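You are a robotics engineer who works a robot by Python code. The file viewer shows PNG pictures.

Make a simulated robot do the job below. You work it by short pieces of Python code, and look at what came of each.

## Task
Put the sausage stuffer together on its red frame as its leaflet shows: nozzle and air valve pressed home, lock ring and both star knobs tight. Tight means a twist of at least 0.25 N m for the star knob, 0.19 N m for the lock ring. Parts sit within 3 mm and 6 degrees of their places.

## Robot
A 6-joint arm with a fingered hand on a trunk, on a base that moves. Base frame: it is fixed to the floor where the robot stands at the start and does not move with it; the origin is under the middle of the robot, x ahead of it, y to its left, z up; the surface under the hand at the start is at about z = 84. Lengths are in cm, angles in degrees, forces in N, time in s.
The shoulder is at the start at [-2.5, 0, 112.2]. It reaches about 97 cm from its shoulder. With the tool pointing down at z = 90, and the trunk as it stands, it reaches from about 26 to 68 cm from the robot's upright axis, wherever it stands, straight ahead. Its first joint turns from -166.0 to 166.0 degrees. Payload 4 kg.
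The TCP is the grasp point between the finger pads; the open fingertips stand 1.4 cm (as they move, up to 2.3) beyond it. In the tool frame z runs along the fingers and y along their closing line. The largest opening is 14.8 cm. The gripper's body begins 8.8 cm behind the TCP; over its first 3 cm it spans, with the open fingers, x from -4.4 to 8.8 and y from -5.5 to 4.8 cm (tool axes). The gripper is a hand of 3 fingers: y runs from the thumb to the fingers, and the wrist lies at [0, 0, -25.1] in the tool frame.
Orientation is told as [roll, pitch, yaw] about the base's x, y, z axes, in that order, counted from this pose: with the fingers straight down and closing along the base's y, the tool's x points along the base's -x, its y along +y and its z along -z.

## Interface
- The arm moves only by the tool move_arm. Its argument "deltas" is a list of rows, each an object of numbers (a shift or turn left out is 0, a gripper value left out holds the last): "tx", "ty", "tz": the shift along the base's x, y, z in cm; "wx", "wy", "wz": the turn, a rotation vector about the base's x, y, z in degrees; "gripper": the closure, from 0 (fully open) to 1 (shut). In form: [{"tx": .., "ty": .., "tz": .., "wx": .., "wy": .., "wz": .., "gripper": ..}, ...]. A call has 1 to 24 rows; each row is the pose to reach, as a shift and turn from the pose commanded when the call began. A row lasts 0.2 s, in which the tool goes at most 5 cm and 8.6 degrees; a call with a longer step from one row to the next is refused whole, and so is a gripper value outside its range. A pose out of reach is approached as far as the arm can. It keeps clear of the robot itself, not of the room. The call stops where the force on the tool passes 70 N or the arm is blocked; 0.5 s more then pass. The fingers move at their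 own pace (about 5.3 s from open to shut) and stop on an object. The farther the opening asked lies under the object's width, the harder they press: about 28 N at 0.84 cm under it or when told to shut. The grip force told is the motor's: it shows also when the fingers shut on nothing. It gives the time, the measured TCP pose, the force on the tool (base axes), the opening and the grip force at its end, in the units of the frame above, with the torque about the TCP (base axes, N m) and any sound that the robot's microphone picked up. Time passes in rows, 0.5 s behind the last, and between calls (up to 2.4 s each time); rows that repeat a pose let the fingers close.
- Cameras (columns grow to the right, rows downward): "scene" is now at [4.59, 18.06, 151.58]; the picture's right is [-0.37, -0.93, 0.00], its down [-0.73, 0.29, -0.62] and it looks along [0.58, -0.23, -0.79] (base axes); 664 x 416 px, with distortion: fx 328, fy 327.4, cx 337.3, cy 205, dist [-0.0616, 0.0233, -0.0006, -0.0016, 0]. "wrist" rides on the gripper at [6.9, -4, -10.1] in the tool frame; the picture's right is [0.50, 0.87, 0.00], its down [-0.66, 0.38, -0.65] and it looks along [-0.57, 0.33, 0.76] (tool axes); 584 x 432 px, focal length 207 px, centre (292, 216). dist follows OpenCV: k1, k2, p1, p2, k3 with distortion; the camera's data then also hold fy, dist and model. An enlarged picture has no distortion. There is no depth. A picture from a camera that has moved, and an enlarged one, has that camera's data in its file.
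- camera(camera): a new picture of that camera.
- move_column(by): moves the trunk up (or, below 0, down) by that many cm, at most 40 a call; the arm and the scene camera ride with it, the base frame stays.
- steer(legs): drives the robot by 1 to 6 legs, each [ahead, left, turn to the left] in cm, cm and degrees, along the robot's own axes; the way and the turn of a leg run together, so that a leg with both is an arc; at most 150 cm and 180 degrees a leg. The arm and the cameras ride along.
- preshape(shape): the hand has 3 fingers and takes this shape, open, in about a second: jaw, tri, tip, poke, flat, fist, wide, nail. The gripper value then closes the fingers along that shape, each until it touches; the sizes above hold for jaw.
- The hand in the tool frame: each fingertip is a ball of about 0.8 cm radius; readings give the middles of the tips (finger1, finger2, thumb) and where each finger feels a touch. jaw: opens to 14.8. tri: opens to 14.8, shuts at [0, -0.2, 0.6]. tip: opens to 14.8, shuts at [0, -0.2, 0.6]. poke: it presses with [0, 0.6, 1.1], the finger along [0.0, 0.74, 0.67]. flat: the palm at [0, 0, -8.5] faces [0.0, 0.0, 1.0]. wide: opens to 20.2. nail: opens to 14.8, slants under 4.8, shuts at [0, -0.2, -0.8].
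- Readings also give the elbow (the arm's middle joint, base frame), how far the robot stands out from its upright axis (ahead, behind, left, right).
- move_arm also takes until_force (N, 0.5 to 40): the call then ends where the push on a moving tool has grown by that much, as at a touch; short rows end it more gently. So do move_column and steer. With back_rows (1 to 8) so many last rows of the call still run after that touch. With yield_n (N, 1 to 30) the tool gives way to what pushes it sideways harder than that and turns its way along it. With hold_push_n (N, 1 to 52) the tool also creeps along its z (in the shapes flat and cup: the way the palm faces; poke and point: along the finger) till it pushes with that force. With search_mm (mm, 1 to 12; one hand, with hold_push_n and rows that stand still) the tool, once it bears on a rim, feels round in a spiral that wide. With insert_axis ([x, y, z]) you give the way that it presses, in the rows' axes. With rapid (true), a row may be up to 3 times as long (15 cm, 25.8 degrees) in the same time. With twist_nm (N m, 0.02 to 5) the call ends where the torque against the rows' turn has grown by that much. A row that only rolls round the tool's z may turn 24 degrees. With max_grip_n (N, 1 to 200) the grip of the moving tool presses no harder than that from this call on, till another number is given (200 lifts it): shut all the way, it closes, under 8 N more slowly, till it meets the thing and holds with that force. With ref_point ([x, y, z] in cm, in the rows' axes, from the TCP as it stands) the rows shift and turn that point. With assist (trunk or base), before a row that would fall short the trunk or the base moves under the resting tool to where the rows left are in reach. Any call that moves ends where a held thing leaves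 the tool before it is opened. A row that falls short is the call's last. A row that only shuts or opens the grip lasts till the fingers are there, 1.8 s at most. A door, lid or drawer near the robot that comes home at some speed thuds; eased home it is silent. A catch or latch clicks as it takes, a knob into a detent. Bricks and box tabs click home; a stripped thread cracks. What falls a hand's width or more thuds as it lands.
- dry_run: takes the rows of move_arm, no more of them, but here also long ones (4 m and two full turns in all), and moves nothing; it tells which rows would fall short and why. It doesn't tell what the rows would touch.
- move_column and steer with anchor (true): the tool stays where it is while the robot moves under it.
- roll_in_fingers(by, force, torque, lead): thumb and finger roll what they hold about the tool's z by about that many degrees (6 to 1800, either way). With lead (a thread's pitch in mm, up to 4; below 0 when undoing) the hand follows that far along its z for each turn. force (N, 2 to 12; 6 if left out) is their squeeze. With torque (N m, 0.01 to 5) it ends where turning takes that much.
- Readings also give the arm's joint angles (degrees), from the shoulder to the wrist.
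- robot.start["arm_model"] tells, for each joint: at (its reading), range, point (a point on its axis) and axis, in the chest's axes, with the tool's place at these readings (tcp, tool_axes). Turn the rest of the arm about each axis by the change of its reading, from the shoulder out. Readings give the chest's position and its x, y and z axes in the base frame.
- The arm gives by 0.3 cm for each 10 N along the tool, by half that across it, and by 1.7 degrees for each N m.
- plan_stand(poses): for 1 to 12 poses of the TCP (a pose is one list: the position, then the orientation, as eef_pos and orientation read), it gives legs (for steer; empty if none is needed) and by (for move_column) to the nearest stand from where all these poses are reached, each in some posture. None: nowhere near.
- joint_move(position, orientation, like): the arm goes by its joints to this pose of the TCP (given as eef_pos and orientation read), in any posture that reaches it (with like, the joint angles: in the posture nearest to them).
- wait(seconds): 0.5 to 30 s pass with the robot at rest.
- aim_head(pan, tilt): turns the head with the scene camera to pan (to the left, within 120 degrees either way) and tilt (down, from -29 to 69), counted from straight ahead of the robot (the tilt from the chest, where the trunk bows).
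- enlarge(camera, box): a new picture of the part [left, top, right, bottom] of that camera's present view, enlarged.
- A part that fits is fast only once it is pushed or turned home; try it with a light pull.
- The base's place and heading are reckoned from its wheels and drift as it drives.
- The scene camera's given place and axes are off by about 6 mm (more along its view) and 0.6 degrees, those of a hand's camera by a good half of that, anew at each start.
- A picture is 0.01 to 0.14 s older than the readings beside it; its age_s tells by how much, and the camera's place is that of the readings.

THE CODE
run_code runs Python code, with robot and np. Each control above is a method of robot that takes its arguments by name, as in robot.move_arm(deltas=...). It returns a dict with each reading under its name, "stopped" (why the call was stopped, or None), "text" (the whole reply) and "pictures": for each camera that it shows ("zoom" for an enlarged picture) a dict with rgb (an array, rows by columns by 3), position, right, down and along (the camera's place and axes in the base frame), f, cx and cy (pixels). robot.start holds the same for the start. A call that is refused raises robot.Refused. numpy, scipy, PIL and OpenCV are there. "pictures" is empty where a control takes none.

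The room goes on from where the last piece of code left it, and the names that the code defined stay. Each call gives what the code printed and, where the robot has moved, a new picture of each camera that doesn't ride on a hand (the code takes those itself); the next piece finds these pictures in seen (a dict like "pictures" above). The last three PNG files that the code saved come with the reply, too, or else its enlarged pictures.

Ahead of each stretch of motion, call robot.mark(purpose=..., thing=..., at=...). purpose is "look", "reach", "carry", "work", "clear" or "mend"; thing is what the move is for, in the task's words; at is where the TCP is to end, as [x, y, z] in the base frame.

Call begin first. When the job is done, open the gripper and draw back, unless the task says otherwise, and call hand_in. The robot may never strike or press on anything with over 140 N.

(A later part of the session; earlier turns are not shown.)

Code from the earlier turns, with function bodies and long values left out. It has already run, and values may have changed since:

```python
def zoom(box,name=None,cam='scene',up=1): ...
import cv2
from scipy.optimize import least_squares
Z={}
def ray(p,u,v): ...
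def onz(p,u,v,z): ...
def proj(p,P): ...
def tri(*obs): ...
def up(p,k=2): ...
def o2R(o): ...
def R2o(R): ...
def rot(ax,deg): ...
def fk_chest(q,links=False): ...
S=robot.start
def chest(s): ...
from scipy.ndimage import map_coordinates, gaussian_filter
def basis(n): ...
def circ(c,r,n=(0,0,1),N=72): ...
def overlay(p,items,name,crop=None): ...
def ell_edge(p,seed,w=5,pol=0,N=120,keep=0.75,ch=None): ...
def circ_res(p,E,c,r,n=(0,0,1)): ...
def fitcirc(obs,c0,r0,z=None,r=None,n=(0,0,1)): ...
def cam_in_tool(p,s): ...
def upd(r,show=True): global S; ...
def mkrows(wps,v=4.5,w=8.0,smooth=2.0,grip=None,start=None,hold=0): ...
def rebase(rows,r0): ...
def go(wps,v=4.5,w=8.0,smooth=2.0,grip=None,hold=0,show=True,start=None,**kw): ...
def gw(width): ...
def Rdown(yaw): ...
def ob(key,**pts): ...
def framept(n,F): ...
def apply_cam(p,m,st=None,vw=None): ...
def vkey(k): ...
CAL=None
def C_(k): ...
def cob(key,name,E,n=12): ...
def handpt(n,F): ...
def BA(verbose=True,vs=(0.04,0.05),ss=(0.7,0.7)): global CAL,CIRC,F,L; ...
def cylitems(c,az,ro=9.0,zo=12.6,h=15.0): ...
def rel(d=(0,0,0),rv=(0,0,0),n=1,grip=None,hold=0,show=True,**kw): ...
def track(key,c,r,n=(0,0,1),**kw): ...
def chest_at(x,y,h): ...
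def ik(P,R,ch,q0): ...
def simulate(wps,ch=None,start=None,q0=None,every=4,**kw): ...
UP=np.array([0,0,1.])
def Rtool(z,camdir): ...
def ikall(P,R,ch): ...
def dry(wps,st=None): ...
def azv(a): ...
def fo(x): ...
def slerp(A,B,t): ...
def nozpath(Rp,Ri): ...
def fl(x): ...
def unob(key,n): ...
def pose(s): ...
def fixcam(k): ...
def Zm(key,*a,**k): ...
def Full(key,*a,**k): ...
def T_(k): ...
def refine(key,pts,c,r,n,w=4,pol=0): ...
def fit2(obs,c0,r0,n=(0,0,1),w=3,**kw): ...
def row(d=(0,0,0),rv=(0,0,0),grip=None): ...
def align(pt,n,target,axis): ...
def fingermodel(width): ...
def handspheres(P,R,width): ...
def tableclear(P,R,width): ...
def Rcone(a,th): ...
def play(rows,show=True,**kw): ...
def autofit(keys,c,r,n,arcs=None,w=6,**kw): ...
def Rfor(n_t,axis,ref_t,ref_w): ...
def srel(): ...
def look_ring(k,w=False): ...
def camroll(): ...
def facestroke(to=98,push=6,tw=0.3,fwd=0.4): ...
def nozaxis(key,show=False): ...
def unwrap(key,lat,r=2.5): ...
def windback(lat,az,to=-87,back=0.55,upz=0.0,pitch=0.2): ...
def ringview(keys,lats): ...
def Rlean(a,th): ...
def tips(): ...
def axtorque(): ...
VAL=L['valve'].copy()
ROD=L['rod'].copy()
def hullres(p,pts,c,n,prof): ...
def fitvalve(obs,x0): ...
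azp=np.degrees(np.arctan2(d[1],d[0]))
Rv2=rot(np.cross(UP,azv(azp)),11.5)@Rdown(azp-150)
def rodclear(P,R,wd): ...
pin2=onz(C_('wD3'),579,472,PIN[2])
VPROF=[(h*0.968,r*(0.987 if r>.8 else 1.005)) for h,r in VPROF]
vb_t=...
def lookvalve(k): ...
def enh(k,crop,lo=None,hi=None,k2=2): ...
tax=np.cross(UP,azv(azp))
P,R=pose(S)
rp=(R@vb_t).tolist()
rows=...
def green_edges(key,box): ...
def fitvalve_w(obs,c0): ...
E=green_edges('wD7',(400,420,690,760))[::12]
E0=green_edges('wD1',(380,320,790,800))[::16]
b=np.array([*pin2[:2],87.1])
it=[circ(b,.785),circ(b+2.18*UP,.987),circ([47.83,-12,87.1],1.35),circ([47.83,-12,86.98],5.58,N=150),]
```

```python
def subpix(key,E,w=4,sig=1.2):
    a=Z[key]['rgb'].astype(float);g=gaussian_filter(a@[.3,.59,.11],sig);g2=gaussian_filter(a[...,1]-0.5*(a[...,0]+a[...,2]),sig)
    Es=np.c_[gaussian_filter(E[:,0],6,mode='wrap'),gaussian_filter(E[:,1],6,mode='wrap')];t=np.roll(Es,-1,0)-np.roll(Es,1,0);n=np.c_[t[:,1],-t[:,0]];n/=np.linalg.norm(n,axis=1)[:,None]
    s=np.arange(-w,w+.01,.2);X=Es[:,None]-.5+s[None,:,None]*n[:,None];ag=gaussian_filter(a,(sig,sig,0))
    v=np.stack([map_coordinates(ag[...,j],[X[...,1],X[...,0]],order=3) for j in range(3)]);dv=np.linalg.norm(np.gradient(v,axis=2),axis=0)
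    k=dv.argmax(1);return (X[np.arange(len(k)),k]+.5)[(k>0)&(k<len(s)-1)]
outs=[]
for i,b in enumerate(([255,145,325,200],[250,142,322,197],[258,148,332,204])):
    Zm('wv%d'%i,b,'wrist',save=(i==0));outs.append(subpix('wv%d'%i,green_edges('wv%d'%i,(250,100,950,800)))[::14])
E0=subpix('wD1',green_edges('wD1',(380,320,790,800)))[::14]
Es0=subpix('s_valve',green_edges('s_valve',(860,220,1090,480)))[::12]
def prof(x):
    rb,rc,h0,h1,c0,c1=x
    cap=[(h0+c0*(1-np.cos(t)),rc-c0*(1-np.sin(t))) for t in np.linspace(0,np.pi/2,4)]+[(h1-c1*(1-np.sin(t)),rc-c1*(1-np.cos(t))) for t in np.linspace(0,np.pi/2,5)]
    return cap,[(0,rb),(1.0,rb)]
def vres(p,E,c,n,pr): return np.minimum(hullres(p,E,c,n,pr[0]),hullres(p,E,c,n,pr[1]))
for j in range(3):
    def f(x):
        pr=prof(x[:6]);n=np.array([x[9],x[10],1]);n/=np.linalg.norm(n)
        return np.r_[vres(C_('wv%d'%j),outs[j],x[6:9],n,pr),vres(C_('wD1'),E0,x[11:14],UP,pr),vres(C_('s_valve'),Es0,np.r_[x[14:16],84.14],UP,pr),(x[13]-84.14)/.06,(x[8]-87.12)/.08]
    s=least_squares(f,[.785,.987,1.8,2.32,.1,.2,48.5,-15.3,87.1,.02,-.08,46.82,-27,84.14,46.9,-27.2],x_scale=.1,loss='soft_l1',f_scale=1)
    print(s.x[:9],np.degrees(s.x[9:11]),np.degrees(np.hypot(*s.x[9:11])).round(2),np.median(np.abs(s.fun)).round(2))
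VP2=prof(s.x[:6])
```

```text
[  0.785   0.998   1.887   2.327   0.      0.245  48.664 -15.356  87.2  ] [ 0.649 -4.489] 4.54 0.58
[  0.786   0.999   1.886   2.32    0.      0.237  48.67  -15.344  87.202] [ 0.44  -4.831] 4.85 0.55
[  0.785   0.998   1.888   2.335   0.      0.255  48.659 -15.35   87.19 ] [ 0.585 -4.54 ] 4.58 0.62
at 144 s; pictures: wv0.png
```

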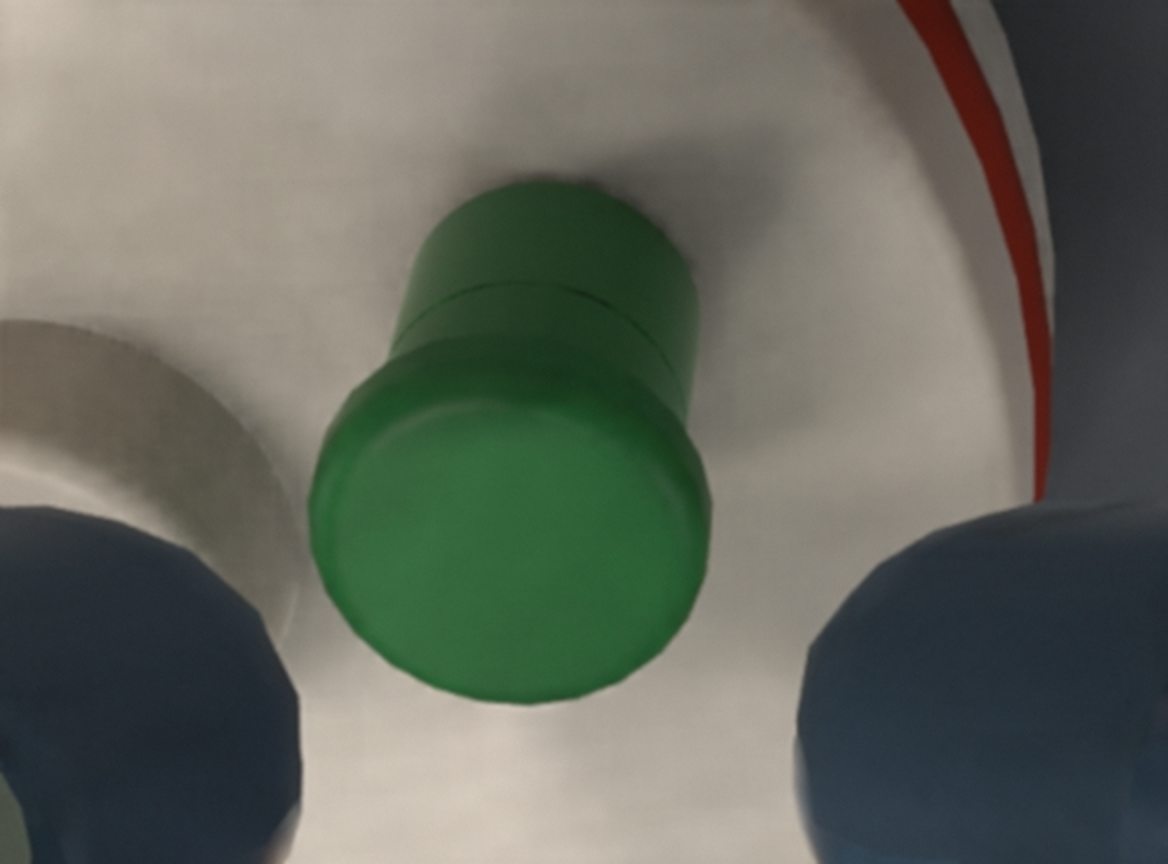

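```python
cap=np.array([48.55,-15.50,89.45])
Rv3=rot(tax,21)@Rdown(azp-150)
f1=azv(30)*1.05+[0,0,0.6]
Pp=cap-0.25*azv(azp)+0.8*UP-Rv3@f1
print(Pp,rodclear(Pp,Rv3,.5),rodclear(Pp+1.5*UP,Rv3,2))
robot.mark(purpose='work',thing='air valve',at=Pp.tolist())
r=go([(Pp+1.3*UP,Rv3)],v=1.0,w=3,grip=gw(0.5),smooth=1.5,show=False);print(pose(S)[0]-Pp,S['fingertips'])
r=upd(robot.move_arm(deltas=[row(-z*UP) for z in (.5,.9,1.2,1.45,1.7,1.95,2.2,2.45)],until_force=15));print(pose(S)[0]-Pp)
robot.mark(purpose='clear',thing='air valve',at=(Pp+5*UP+2*azv(azp)).tolist())
r=go([(Pp+1.5*UP,Rv3),(Pp+5*UP+2*azv(azp),Rv2)],v=2.5,grip=gw(3.4),smooth=1,show=False)
def valvetilt(key,c):
    q=robot.camera(camera='wrist')['pictures']['wrist'];u,v=proj(apply_cam(q,CAL['wrist']),c+1.2*UP)[0]
    Zm(key,[u-35,v-27,u+35,v+27],'wrist');E=subpix(key,green_edges(key,(250,100,950,800)))[::12]
    def f(x):
        n=np.array([x[3],x[4],1]);n/=np.linalg.norm(n);return vres(C_(key),E,x[:3],n,VP2)
    s=least_squares(f,[*c,0,0],x_scale=.1,loss='soft_l1',f_scale=1);print(s.x[:3],np.degrees(s.x[3:]),np.median(np.abs(s.fun)).round(2))
valvetilt('wD8',np.array([48.55,-15.35,87.1]))
```

```text
[ 48.359 -14.503  91.186] 0.51 0.6
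[-0.101 -0.13   1.183] [[0.79, 0.4, 0.39], [-0.69, 0.39, 0.37], [-0.01, -1.05, 0.51]]
t: 147.3 | eef_pos: [48.31, -14.51, 90.35] | contact_force: [-0.9, -0.6, 13.2] | ft_torque: [-0.05, 0.02, -0.04] | grip_width: 0.54 | finger_force: 0.0 | fingertips: [[0.11, 0.11, 0.15], [-1.17, 0.48, 0.7], [-0.07, -1.19, 0.52]] | touch: [[0.51, 0.2, 0.8], -, -] | joint angles: [54.0, 43.5, 0.0, 84.7, 12.6, 68.3, 69.1]
[-0.085 -0.01  -0.829]
[ 48.622 -15.525  87.207] [-0.143  0.709] 0.62
at 149 s; pictures: scene, wD8.png
```

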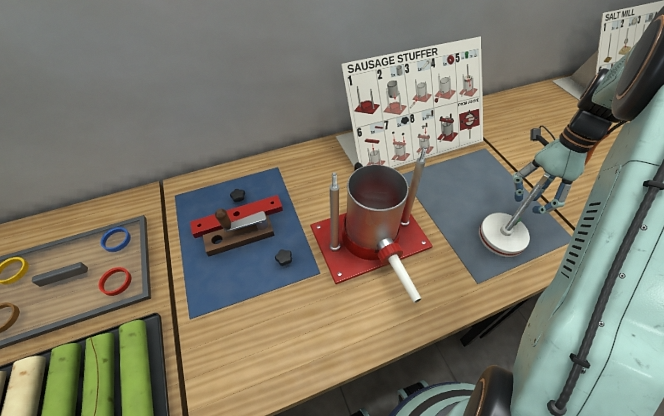

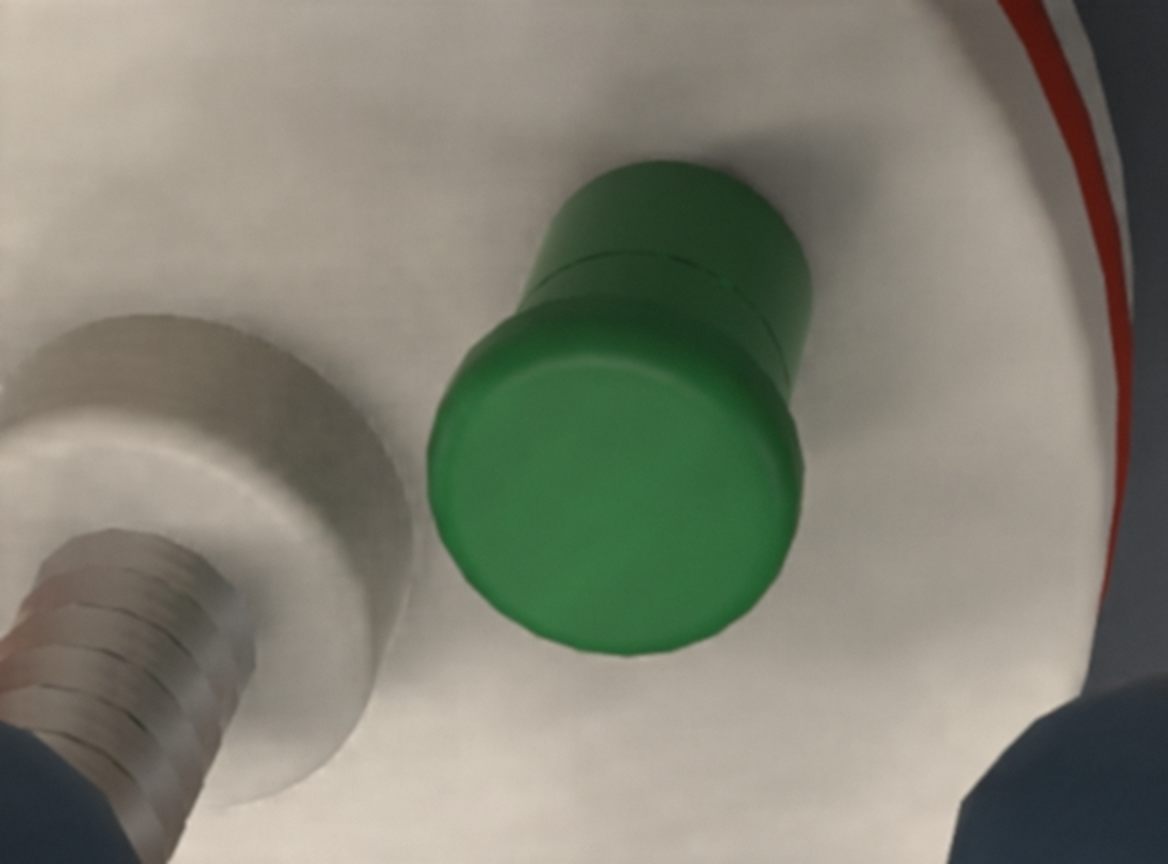

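```python
print([l for l in S['text'].split('\n') if 'heard' in l])
_upd=upd
def upd(r,show=True):
    if not show:
        for l in r['text'].split('\n'):
            if l.startswith('heard'): print('**',l)
    return _upd(r,show)
Zm('wD8b',[140,50,390,260],'wrist',save=False);Zm('sD8',[465,165,585,290],save=False)
Ep2=ell_edge(Z['sD8'],[(370,405),(400,340),(480,318),(600,358),(690,480),(655,552),(570,574),(440,520)],pol=-1,w=5,keep=.7)
xp,e=fitcirc([(C_('sD8'),Ep2)],[48,-12,87],5.5,z=86.977);print(xp,e)
Rg=Rdown(azp-150);Pg=np.array([47.82,-12.0,101.8])
robot.mark(purpose='reach',thing='piston',at=Pg.tolist())
r=go([(Pg+3.8*azv(azp),slerp(Rv2,Rg,.5)),(Pg,Rg)],v=2.5,smooth=2,show=False);print(pose(S)[0]-Pg,S.get('touch'))
Zm('wD9',[170,60,410,330],'wrist',save=False)
P,R=pose(S)
overlay(C_('wD9'),[circ([47.81,-12,86.98],5.58,N=150),circ(ROD,.7),np.array([P+R@[0,0,z] for z in np.arange(-6,15,.25)])],'a.png')
```

```text
[]
[ 47.972 -12.098  86.977   5.575] 0.006957872459426806
[-0.044  0.087 -0.237] None
at 150 s; pictures: scene, a.png
```

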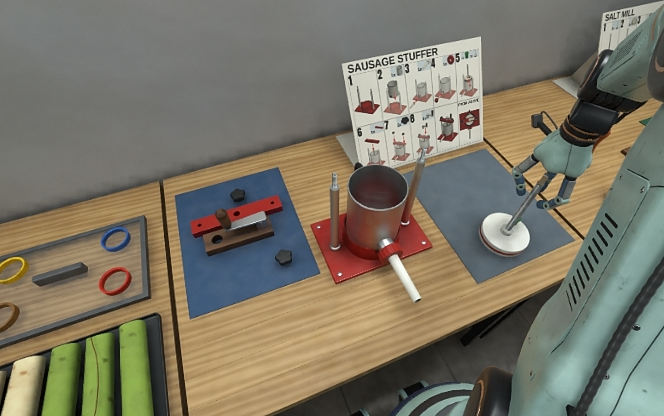

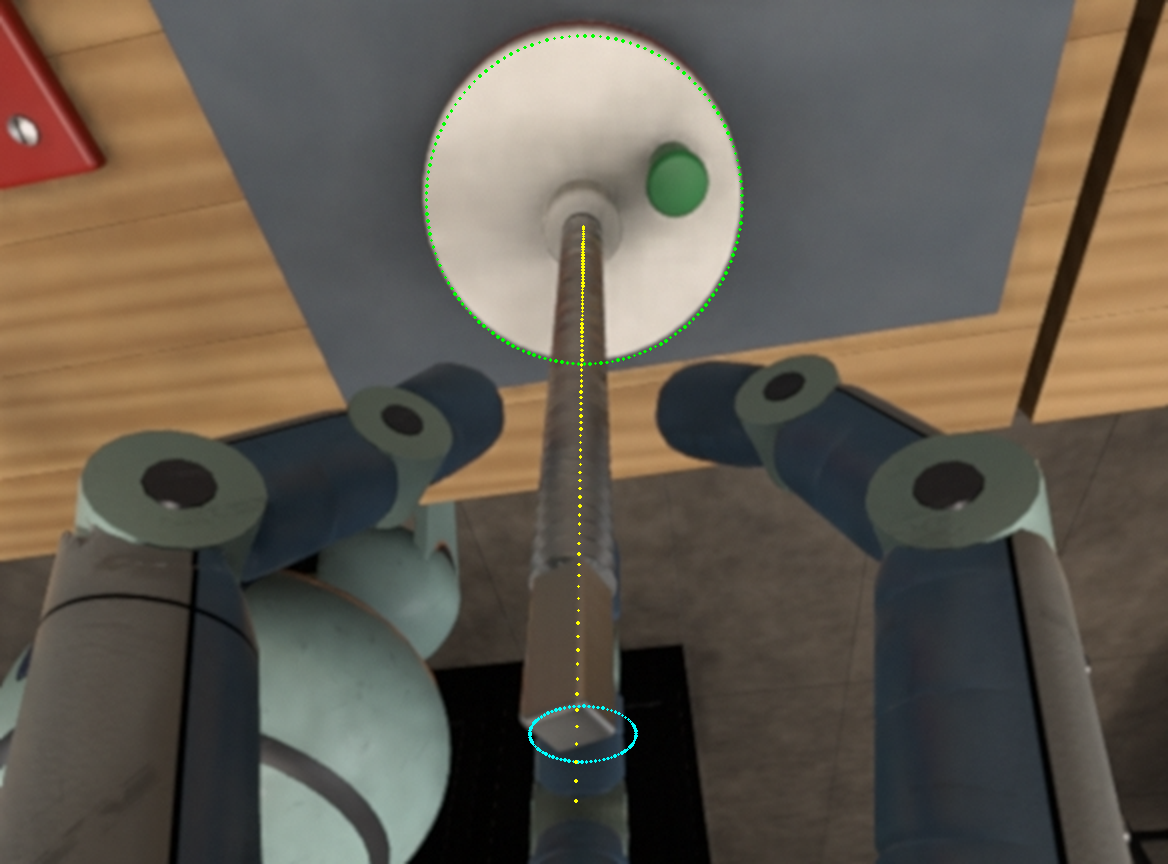

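```python
r=upd(robot.move_arm(deltas=[row([0.1,0,0]),row([0.1,0,0],grip=1.0),row([0.1,0,0])],max_grip_n=200))
S_pg=S;Zm('wD10',[170,60,410,330],'wrist',save=False);Zm('sD10',[465,150,585,290],save=False)
P,R=pose(S)
Rc2=rot(UP,-99.05-azp)@Rg;CC=np.array([64.95,15.43,0])
wp=[(P+5*UP,Rg),([50,-4,117],slerp(Rg,Rc2,.4)),([52.5,8,123],slerp(Rg,Rc2,.7)),([57,15.5,123],Rc2),(CC+122.3*UP,Rc2)]
simulate(wp,every=0)
robot.mark(purpose='carry',thing='piston',at=(CC+106*UP).tolist())
if S['finger_force']>15: r=go(wp,v=4,smooth=2.5)
Zm('wD11',[150,20,430,330],'wrist');Zm('sD11',[310,85,470,260])
```

```text
t: 151.9 | eef_pos: [47.83, -12.05, 101.63] | contact_force: [-1.1, -0.1, -0.6] | mean force: [-0.48, -0.04, -0.18] | ft_torque: [0.0, 0.0, 0.01] | grip_width: 1.06 | finger_force: 19.9 | fingertips: [[1.04, 0.71, 0.59], [-0.88, 0.53, 0.47], [0.02, -1.27, 0.46]] | touch: [[0.76, 0.26, 0.59], [-0.36, 0.32, 0.52], [0.11, -0.79, 0.5]] | joint angles: [51.6, 17.9, 0.0, 105.7, 7.5, 52.0, 74.4]
rows 13 worst 0.0 max dq 10.2
t: 155.4 | eef_pos: [64.9, 15.49, 122.21] | contact_force: [0.2, -0.6, -5.2] | ft_torque: [-0.01, -0.04, 0.01] | grip_width: 1.05 | finger_force: 27.9 | fingertips: [[0.99, 0.68, 0.57], [-0.89, 0.51, 0.5], [0.0, -1.15, 0.59]] | touch: [[0.7, 0.27, 0.53], [-0.52, 0.19, 0.49], [0.12, -0.8, 0.51]] | joint angles: [9.3, 0.5, 0.0, 90.3, 1.1, 81.3, 141.3]
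at 155 s; pictures: scene, wD11.png, sD11.png
```

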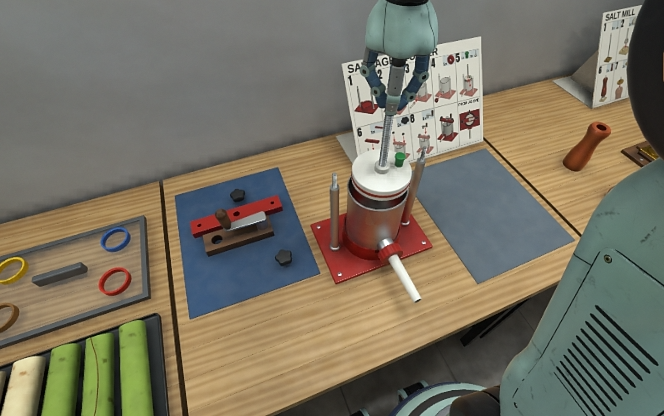

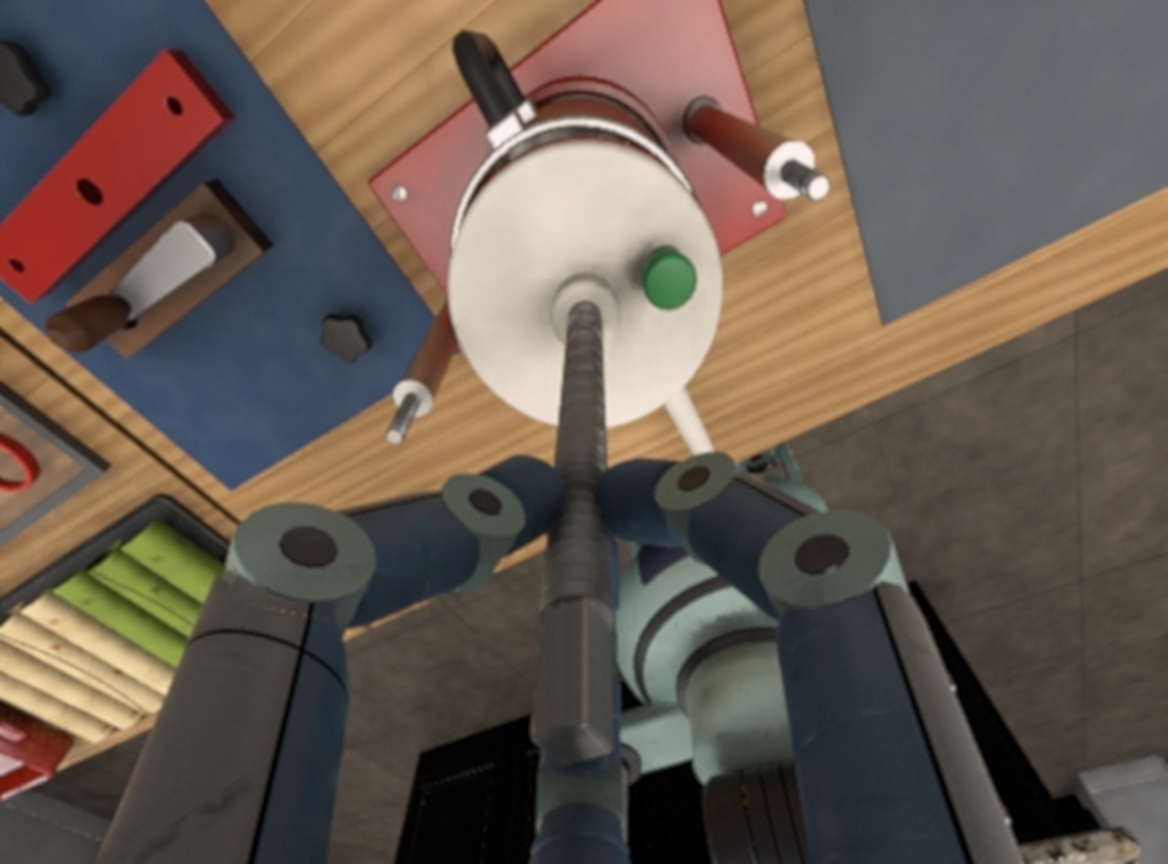

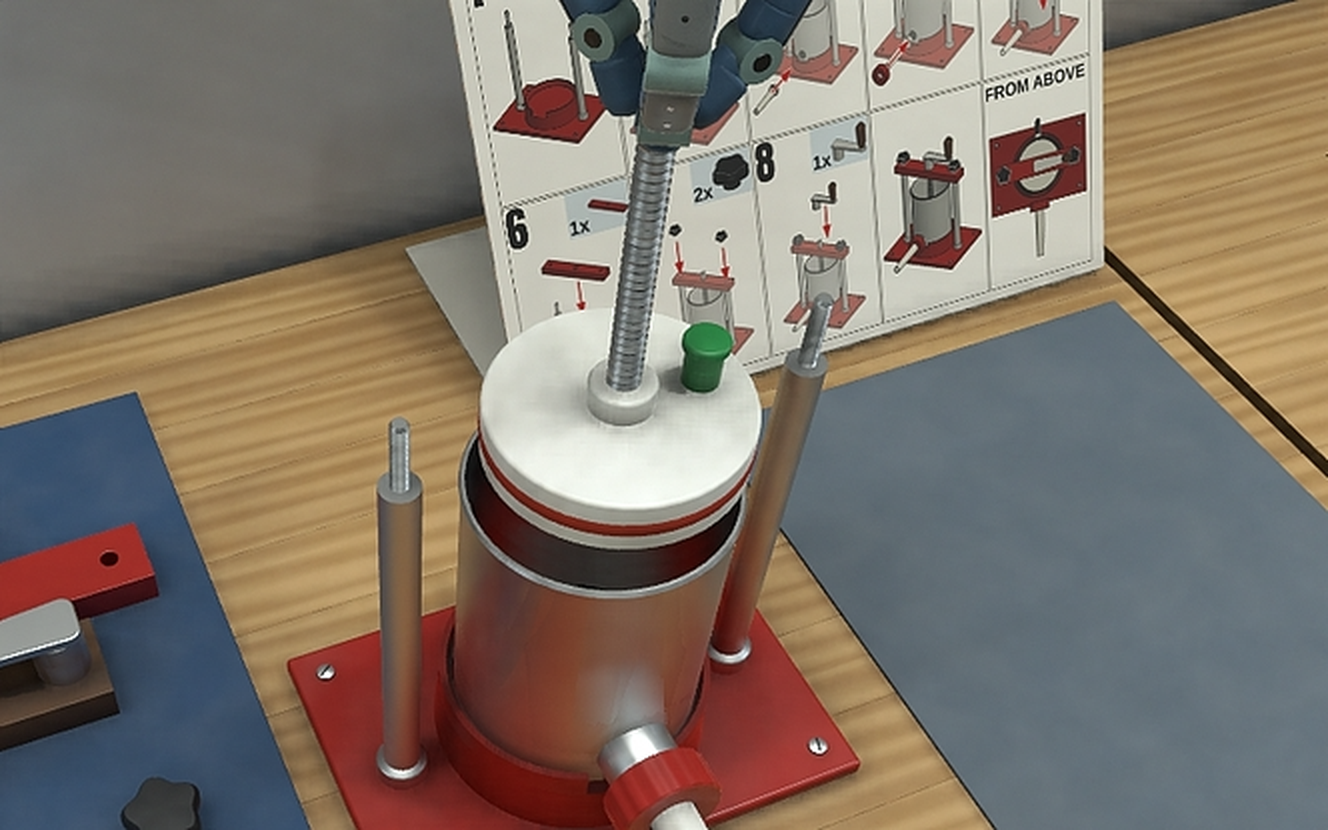

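```python
ob('wD11',sFL=(400,193),sFR=(760,208),tR=(819,187),hR=(790,169),tL=(394,438),hL=(412,398),m_gFL=(883,325),m_bFL=(231,490),barR=(175,105),barC=(89,191),barL=(17,265))
ob('sD11',sBL=(325,672),sFR=(818,746),tL=(399,424),hL=(400,487),hR=(807,361),m_bBR=(136,393),m_gBR=(1114,301),barR=(109,558))
Zm('wD11a',[225,25,385,180],'wrist');Zm('sD11a',[335,140,430,215]);Zm('wD11b',[250,215,330,305],'wrist')
BA(False,vs=(0.07,0.06))
```

```text
rms 8.38 [('w00', 'Ht3p', [4.0, -0.6]), ('wA3', 'hL', [1.3, 4.2]), ('wB11', 'tL', [0.3, 5.1]), ('wD11', 'sFL', [108.6, 157.9]), ('wD11', 'sFR', [-2.1, -5.5]), ('wD11', 'm_gFL', [-1.9, -4.5]), ('wD11', 'barR', [-6.7, -5.7]), ('wD11', 'barC', [-6.2, -4.7]), ('wD11', 'barL', [-7.4, -3.0]), ('w_right', 'valve', [-2.1, 3.6])]
{'x': 64.88, 'y': 15.59, 'yaw': -9.0, 'zm': 84.21, 'a': 6.8, 'b': 10.8, 'zs': 85.13, 'd': 9.21, 'zt': 110.06, 'zh': 106.49, 'r2': 6.64, 'z2': -4.71, 'w2': 0.91, 'r3': 7.81, 'z3': -1.51, 'w3': 0.83}
at 155 s; pictures: wD11a.png, sD11a.png, wD11b.png
```

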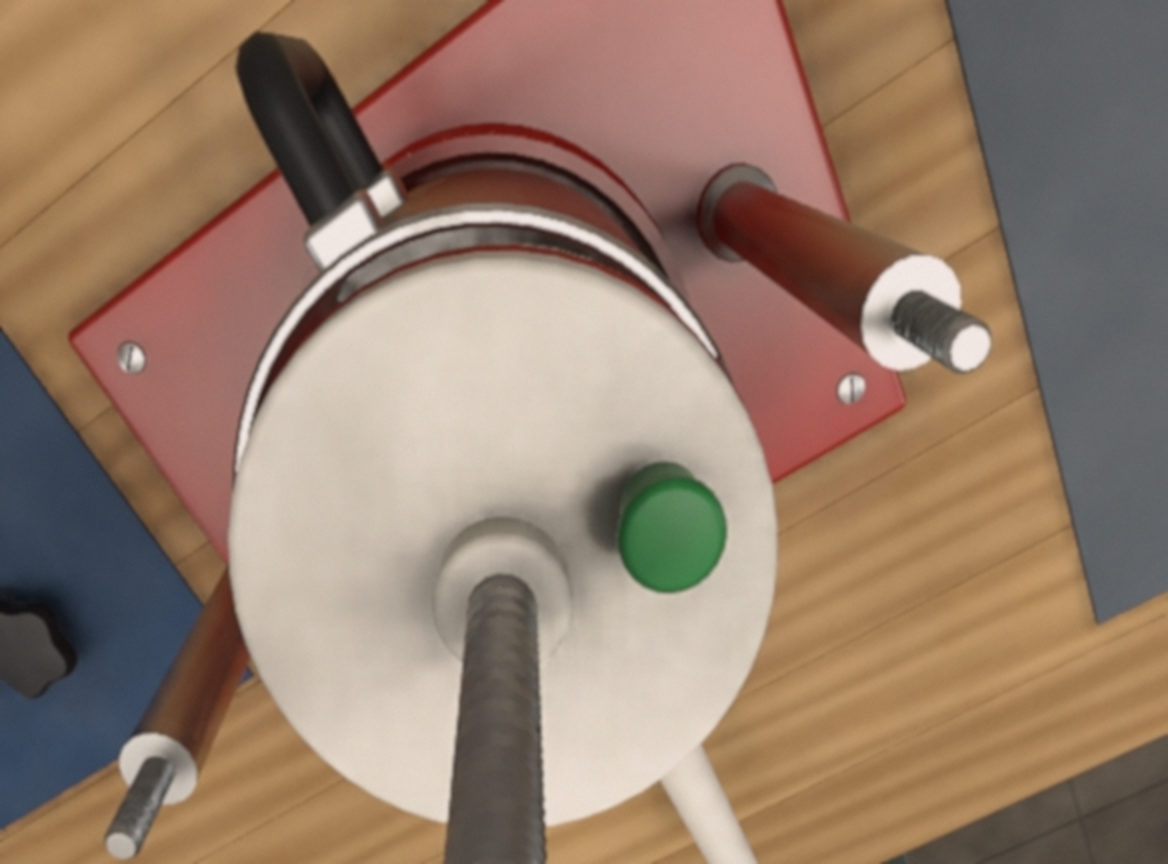

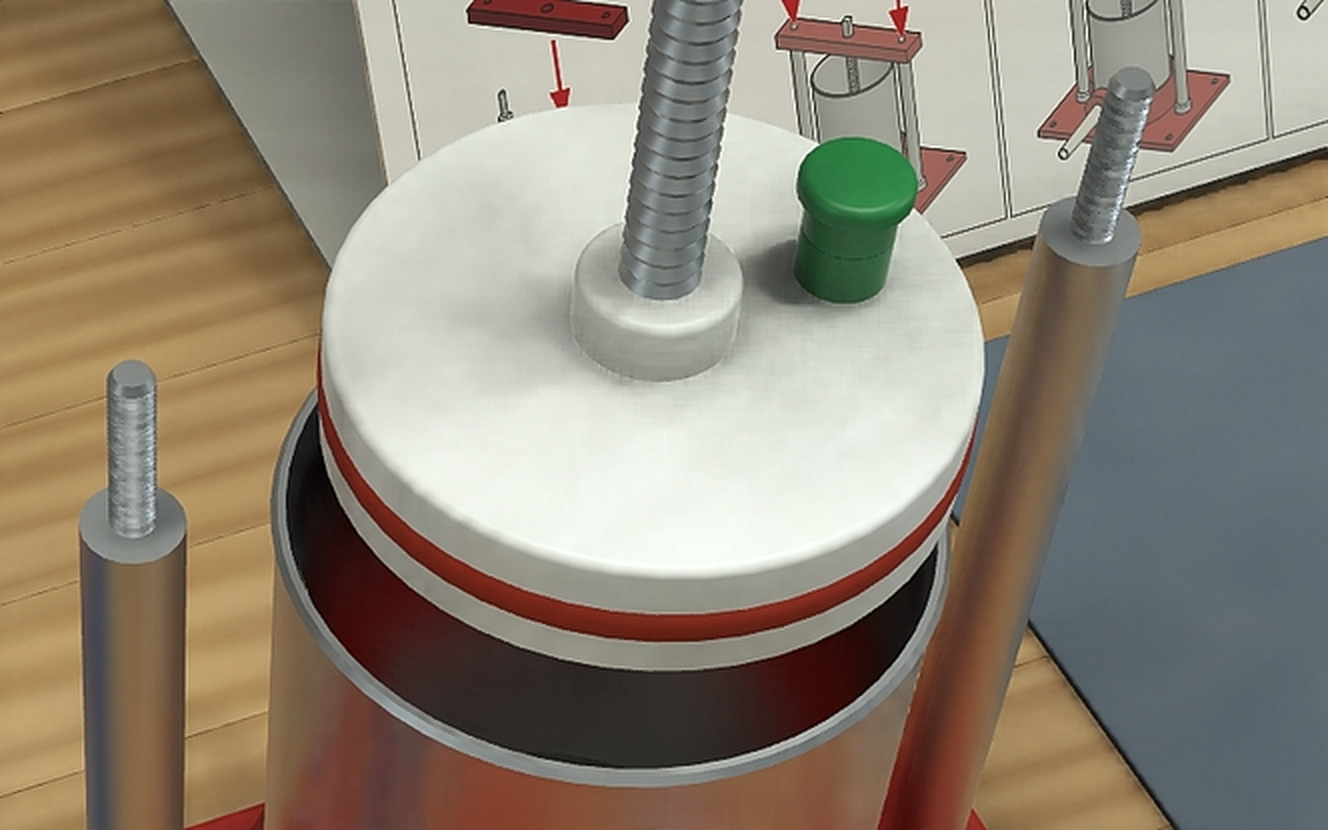

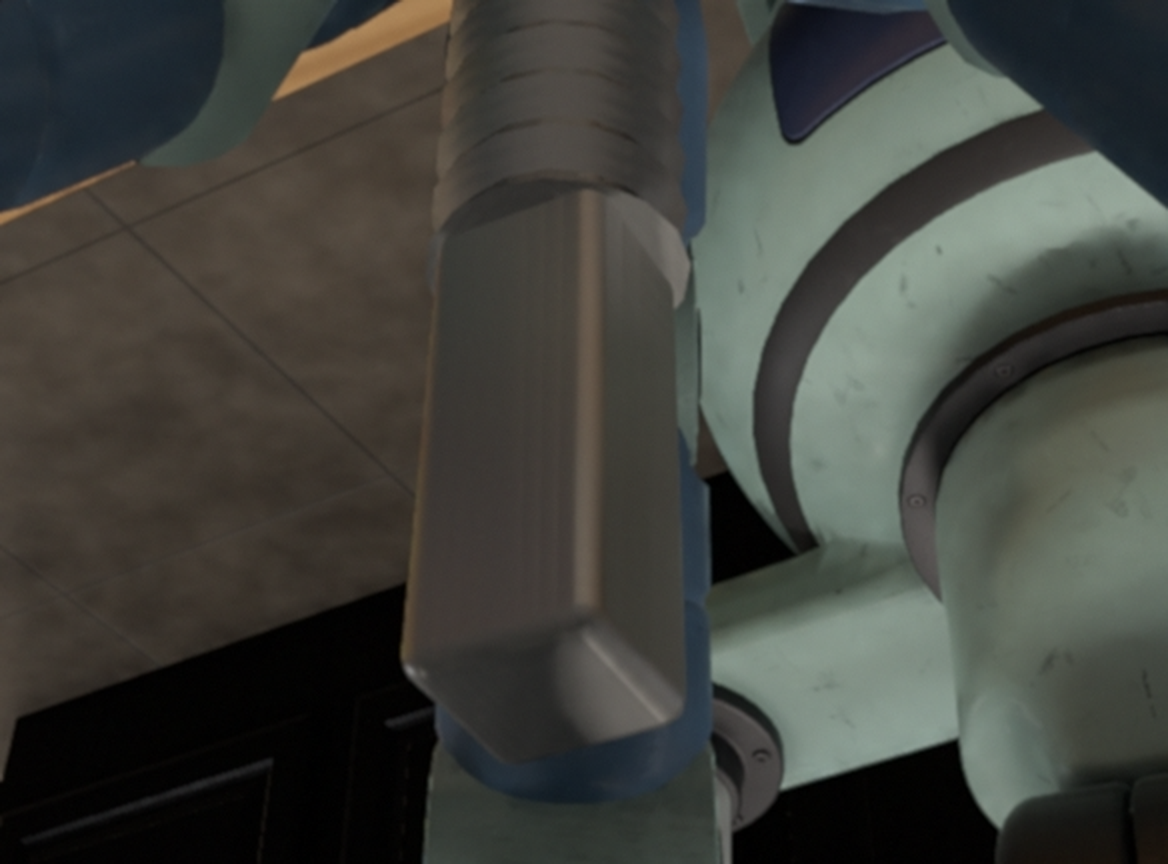

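```python
unob('wD11','sFL');ob('wD11',sBL=(400,193))
ob('wD11a',sBL=(131,357),sFR=(851,389),tR=(970,348),hR=(911,312),tL=(121,846),hL=(158,769),m_gFL=(1098,624))
ob('sD11a',tL=(131,373),hL=(133,526),tR=(1132,79),hR=(1090,233))
BA(False,vs=(0.07,0.06))
P,R=pose(S)
Pw=[(229,540),(247,640),(290,730),(360,793),(440,820),(560,823),(640,795),(715,725),(760,635),(777,535),(765,450),(235,480)]
Ps=[(323,320),(340,252),(385,187),(420,161),(775,133),(935,228),(968,285),(985,365),(500,120)]
Rs=[(286,495),(295,565),(330,635),(400,700),(500,748),(600,768),(700,766),(800,738),(880,682),(922,620),(936,560),(300,435)]
Rw=[(246,440),(262,385),(300,320),(360,264),(430,231),(500,221),(570,233),(640,270),(690,322)]
xc,e=fit2([('wD11a',Rw),('sD11a',Rs)],[65,15.4,103],5.8);print('rim',xc,e)
print('rim w',fit2([('wD11a',Rw)],[65,15.4,103],5.8,z=xc[2],r=xc[3]),'s',fit2([('sD11a',Rs)],[65,15.4,103],5.8,z=xc[2],r=xc[3]))
xp,e=fit2([('wD11a',Pw),('sD11a',Ps)],[65,15.4,107.6],5.6);print('piston',xp,e)
print('pis w',fit2([('wD11a',Pw)],[65,15.4,107.6],5.8,z=xp[2],r=xp[3]),'s',fit2([('sD11a',Ps)],[65,15.4,107.6],5.8,z=xp[2],r=xp[3]))
top=onz(C_('wD11b'),546,690,xp[2]+19.76);n=(top-xp[:3])/19.76;print('top',top,n,'P',P)
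vt=tri((C_('wD11a'),673,538),(C_('sD11a'),858,171));d=vt[0]-xp[:3]-n*2.45;print(vt,np.degrees(np.arctan2(d[1],d[0])))
cs=[onz(C_('wD11b'),*uv,top[2]-.03) for uv in ((400,665),(588,612),(687,712),(507,768))]
print([(np.degrees(np.arctan2(*(cs[(i+1)%4]-cs[i])[1::-1])).round(1),np.linalg.norm(cs[(i+1)%4]-cs[i]).round(2)) for i in range(4)])
print('bottom offset',xp[:3]-2.8*n-xc[:3])
```

```text
rms 0.91 [('sA1_hand', 'Ht2p', [3.7, -0.7]), ('w00', 'Ht3p', [4.3, -0.1]), ('wA3', 'hL', [0.6, 4.2]), ('wB11', 'tL', [0.6, 5.9]), ('w_right', 'valve', [-2.1, 4.0])]
{'x': 65.06, 'y': 15.47, 'yaw': -9.01, 'zm': 84.14, 'a': 6.8, 'b': 10.81, 'zs': 85.1, 'd': 9.21, 'zt': 110.07, 'zh': 106.47, 'r2': 6.65, 'z2': -4.74, 'w2': 0.91, 'r3': 7.82, 'z3': -1.54, 'w3': 0.84}
rim [ 64.934  15.495 103.017   5.846] 0.016819987119996327
rim w (array([ 64.917,  15.456, 103.017,   5.846]), 0.012997138300901767) s (array([ 64.942,  15.504, 103.017,   5.846]), 0.007544178893888365)
piston [ 64.84   15.27  107.645   5.587] 0.012228540456358239
pis w (array([ 64.844,  15.279, 107.645,   5.587]), 0.01782753682000493) s (array([ 64.838,  15.257, 107.645,   5.587]), 0.008425247121426338)
top [ 65.063  15.34  127.405] [0.011 0.004 1.   ] P [ 64.885  15.49  122.278]
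(array([ 64.23 ,  11.82 , 110.111]), [0.0, 0.0]) -100.44730491580702
[(np.float64(-102.8), np.float64(0.91)), (np.float64(169.8), np.float64(0.91)), (np.float64(81.4), np.float64(0.95)), (np.float64(-12.6), np.float64(0.98))]
bottom offset [-0.125 -0.236  1.829]
at 155 s; pictures: none, as the robot has not moved
```

```python
dP,rv,gap=align(xp[:3]-2.8*n,-n,xc[:3],-UP);rv=rv+[0,0,1.7];print(dP,rv,gap)
P_pre=pose(S)[0]
zs=[0.5,1.1,1.6,2.1,2.6,3.2,4,5,6,7,8,9,10,11,12,13,14,15,15.6,16,16.3,16.6,16.9,17.2]
r=upd(robot.move_arm(deltas=[row(dP-z*UP,rv) for z in zs],until_force=9))
print(pose(S)[0]-P_pre)
Zm('wD12',[130,0,450,330],'wrist');Zm('sD12',[315,110,455,275])
```

```text
[-0.071  0.173  0.   ] [ 0.205 -0.645  1.7  ] 1.8285374136251562
t: 163.3 | eef_pos: [64.74, 15.67, 105.63] | contact_force: [-0.9, 1.3, -0.7] | ft_torque: [-0.05, 0.01, 0.01] | grip_width: 1.11 | finger_force: 28.4 | fingertips: [[0.99, 0.68, 0.57], [-0.89, 0.51, 0.5], [0.0, -1.15, 0.59]] | touch: [[0.7, 0.27, 0.6], [-0.48, 0.19, 0.45], [0.11, -0.83, 0.49]] | joint angles: [8.8, 7.0, 0.0, 110.3, 1.7, 54.3, 139.5] | stopped in row 24: the force on the tool changed by as much as was asked; the commanded pose now lies on the row's line, as far along as the tool got
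[ -0.041   0.166 -16.605]
at 163 s; pictures: scene, wD12.png, sD12.png
```

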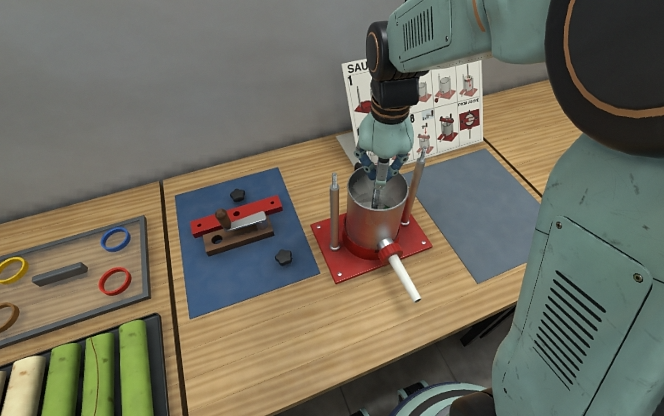

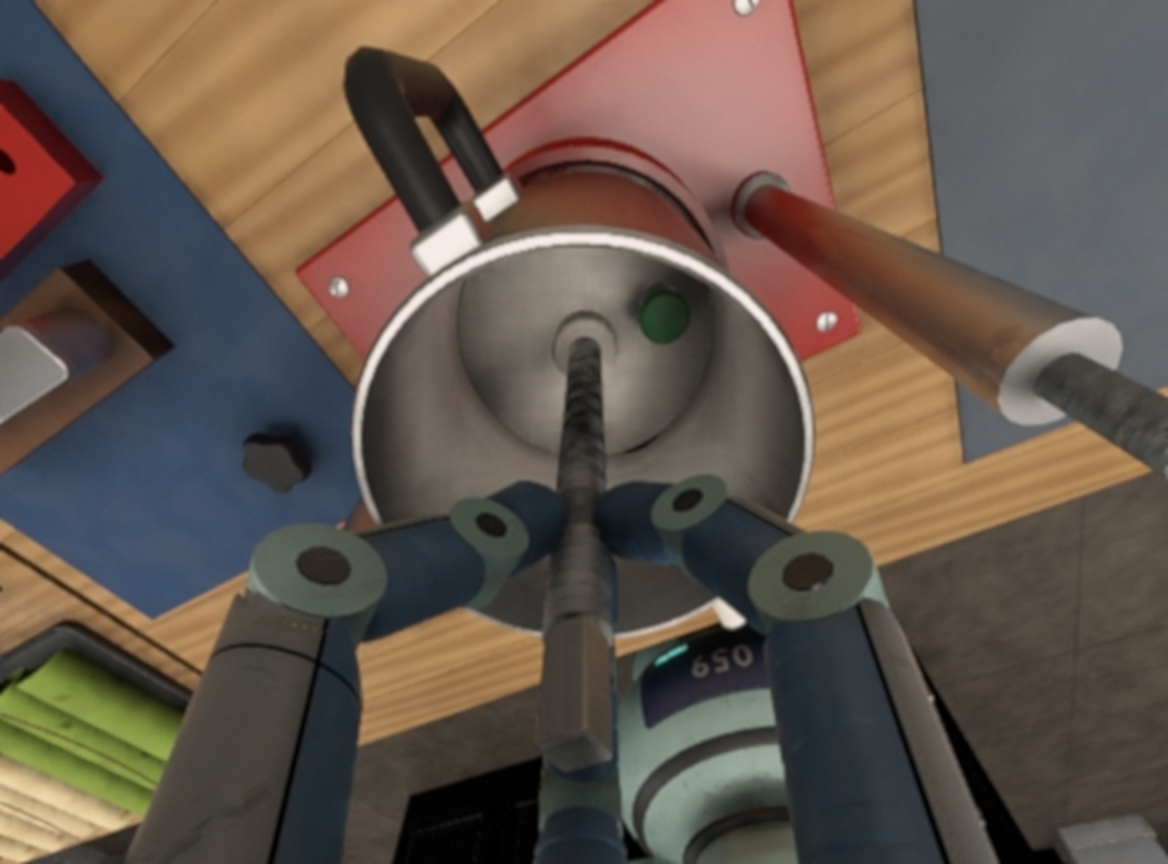

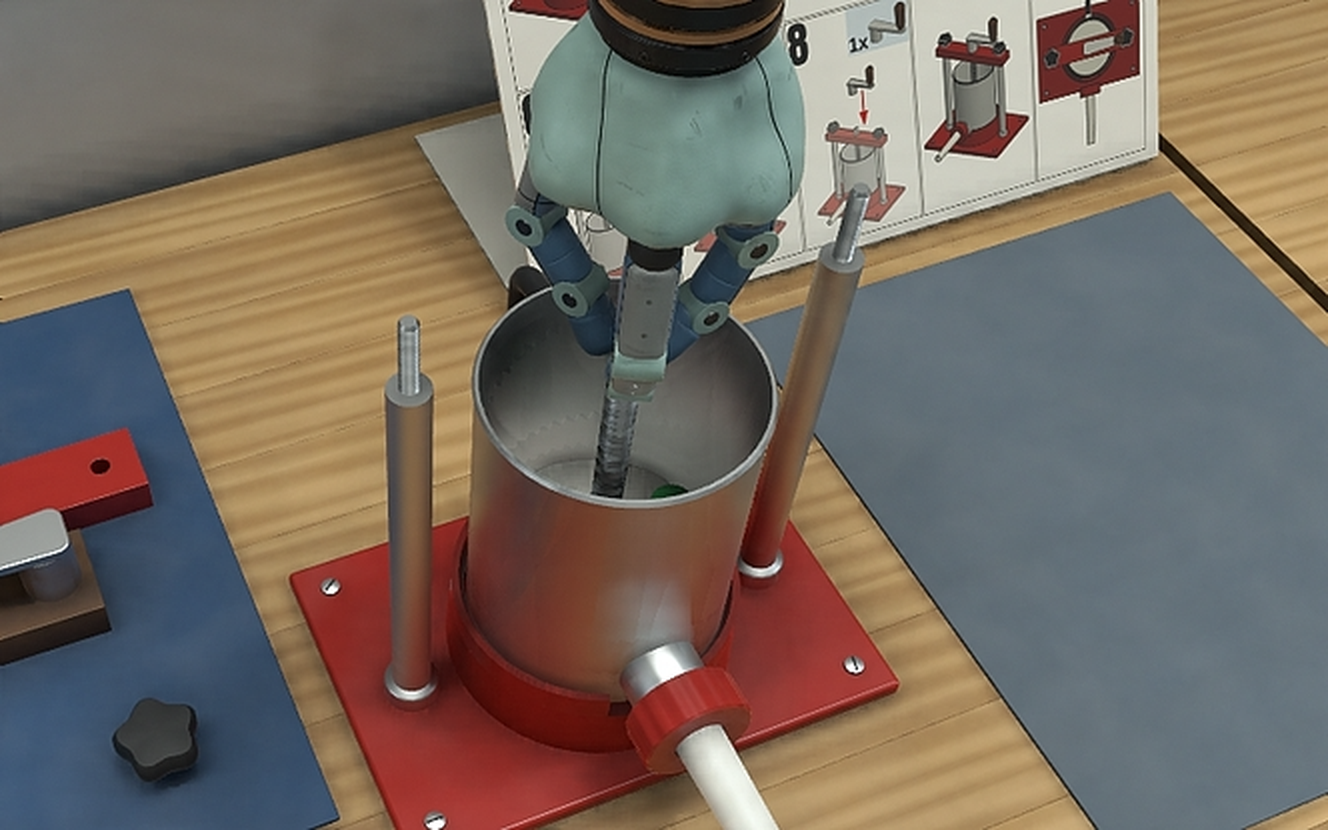

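```python
ob('wD12',sBL=(339,287),sFR=(827,322),hR=(1060,370),m_gFL=(963,462),m_bFL=(153,617))
ob('sD12',sBL=(330,586),sFR=(854,664),tL=(408,321),hL=(409,389),hR=(842,258),m_bBR=(130,290),m_gBR=(1170,192),barR=(100,466))
BA(False,vs=(0.07,0.06))
FC=np.array([F['x'],F['y'],0]);AX=azv(F['yaw']);LF=np.cross(UP,AX);BF=np.c_[AX,LF,UP]
print('hub',BF.T@(onz(C_('wD12'),585,349,92.1)-FC),'top',BF.T@(onz(C_('wD12'),574,755,110.8)-FC))
Zm('sD12b',[180,178,300,272])
```

```text
rms 0.91 [('sA1_hand', 'Ht2p', [3.7, -0.7]), ('w00', 'Ht3p', [4.4, -0.1]), ('wA3', 'hL', [0.6, 4.2]), ('wB11', 'tL', [0.6, 5.9]), ('w_right', 'valve', [-2.2, 4.0])]
{'x': 65.07, 'y': 15.47, 'yaw': -9.02, 'zm': 84.14, 'a': 6.81, 'b': 10.81, 'zs': 85.1, 'd': 9.21, 'zt': 110.07, 'zh': 106.48, 'r2': 6.65, 'z2': -4.75, 'w2': 0.91, 'r3': 7.82, 'z3': -1.55, 'w3': 0.84}
hub [ 0.007  0.061 92.1  ] top [ -0.286   0.231 110.8  ]
at 163 s; pictures: sD12b.png
```

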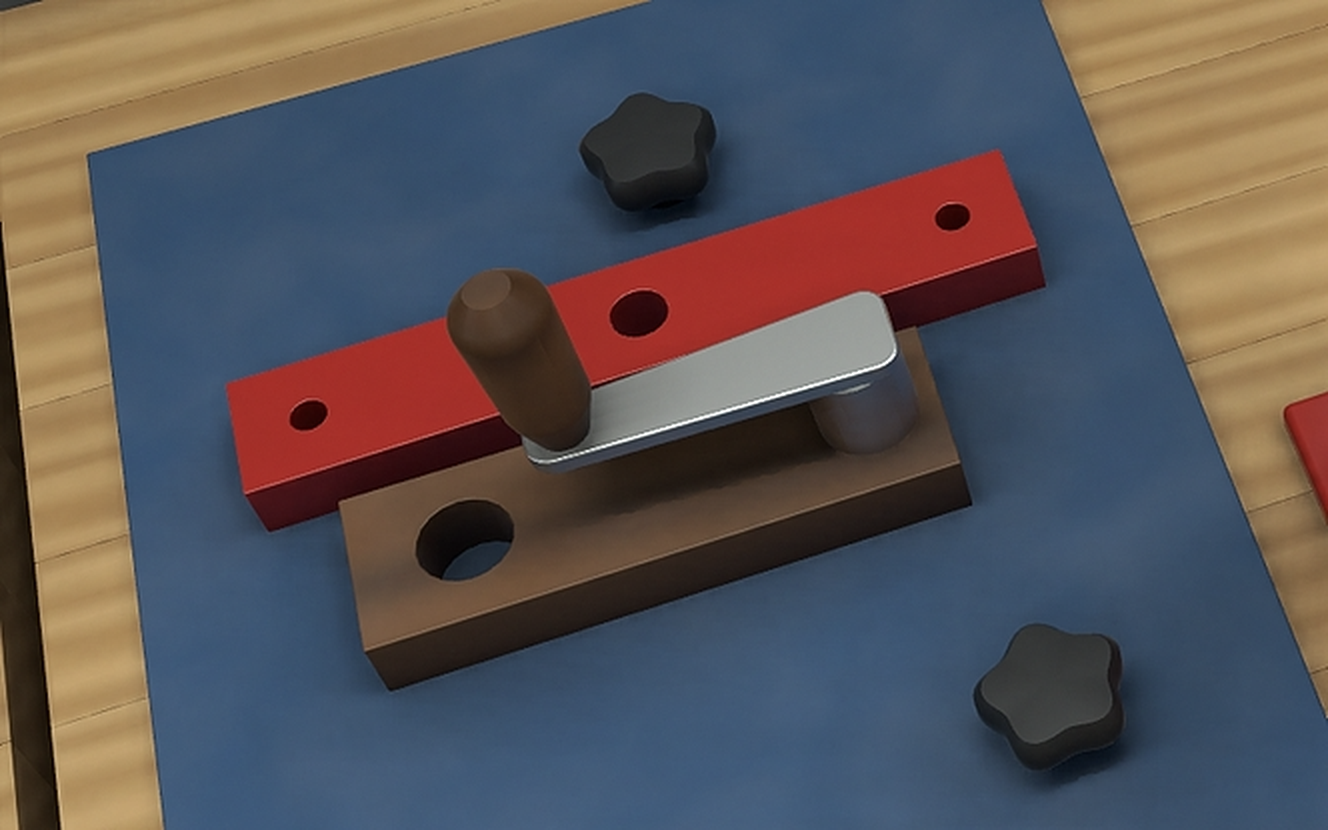

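```python
ob('sD12b',barL=(309,415),barC=(639,313),barR=(952,216),crank=(485,291),blkFL=(365,651),blkFR=(961,461),m_bBL=(88,154),blkBL=(339,502),blkBR=(915,326),brFL=(245,494),brBL=(226,385),brFR=(1036,245),brBR=(1000,150),knob2=(648,138),knob1=(1046,684))
ob('wB0a',blkBL=(841,248),brFL=(926,246),brBL=(971,353),brBR=(433,641),brFR=(381,556))
ob('sA_left',blkBL=(366,539),blkBR=(864,393),brFL=(293,531),brFR=(977,325),brBR=(963,246))
for k in ('w_frame','wA_frame'): unob(k,'knob2');unob(k,'knob1')
BA(False,vs=(0.07,0.06))
BC=L['barC'].copy();d=L['barL']-L['barR'];print(np.degrees(np.arctan2(d[1],d[0]))-90,np.linalg.norm(d))
bl=d*[1,1,0]/np.linalg.norm(d);bx=np.cross(bl,UP);BB=np.c_[bx,bl,UP]
for k in ('barL','barR','brFL','brBL','brFR','brBR','blkBL','blkBR','blkFL','blkFR','crank','knob2','knob1'): print(k,(BB.T@(L[k]-BC)).round(2))
print(BC,np.linalg.norm(onz(C_('sD12b'),610,317,BC[2])-onz(C_('sD12b'),668,310,BC[2])),np.linalg.norm(onz(C_('sD12b'),290,417,BC[2])-onz(C_('sD12b'),328,413,BC[2])))
print('crank arm corners',[ (BB.T@(tri((C_('sD12b'),*a),(C_('wB0a'),*b))[0]-BC)).round(2) for a,b in (((878,288),(415,493)),((900,362),(366,424)))])
```

```text
rms 0.95 [('sA1_hand', 'Ht2p', [3.7, -0.7]), ('sD12b', 'knob1', [4.6, 1.3]), ('w00', 'Ht3p', [4.4, -0.1]), ('wA3', 'hL', [0.6, 4.2]), ('wB0a', 'knob2', [0.2, 3.8]), ('wB0a', 'brFR', [-1.2, 7.1]), ('wB11', 'tL', [0.6, 5.9]), ('w_right', 'valve', [-2.2, 4.0])]
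{'x': 65.06, 'y': 15.47, 'yaw': -9.02, 'zm': 84.14, 'a': 6.8, 'b': 10.81, 'zs': 85.1, 'd': 9.21, 'zt': 110.07, 'zh': 106.47, 'r2': 6.65, 'z2': -4.75, 'w2': 0.91, 'r3': 7.82, 'z3': -1.55, 'w3': 0.84}
-8.690142735410873 18.40029231423151
barL [-0.01  9.18 -0.02]
barR [-0.01 -9.22  0.01]
brFL [-2.   11.17 -0.04]
brBL [ 2.08 11.24 -0.24]
brFR [ -1.55 -11.14  -0.54]
brBR [  2.06 -11.22  -0.15]
blkBL [-3.38  8.8   0.13]
blkBR [-3.49 -7.17  0.02]
blkFL [-8.42  8.81  0.25]
blkFR [-8.52 -7.13  0.11]
crank [-5.97  2.59  9.76]
knob2 [ 6.44 -1.57 -0.18]
knob1 [-16.1   -7.42   0.09]
[86.774 41.033 86.249] 1.6262204361970967 1.0287050490180272
crank arm corners [array([-4.66, -6.47,  3.67]), array([-7.37, -6.37,  3.76])]
at 163 s; pictures: none, as the robot has not moved
```

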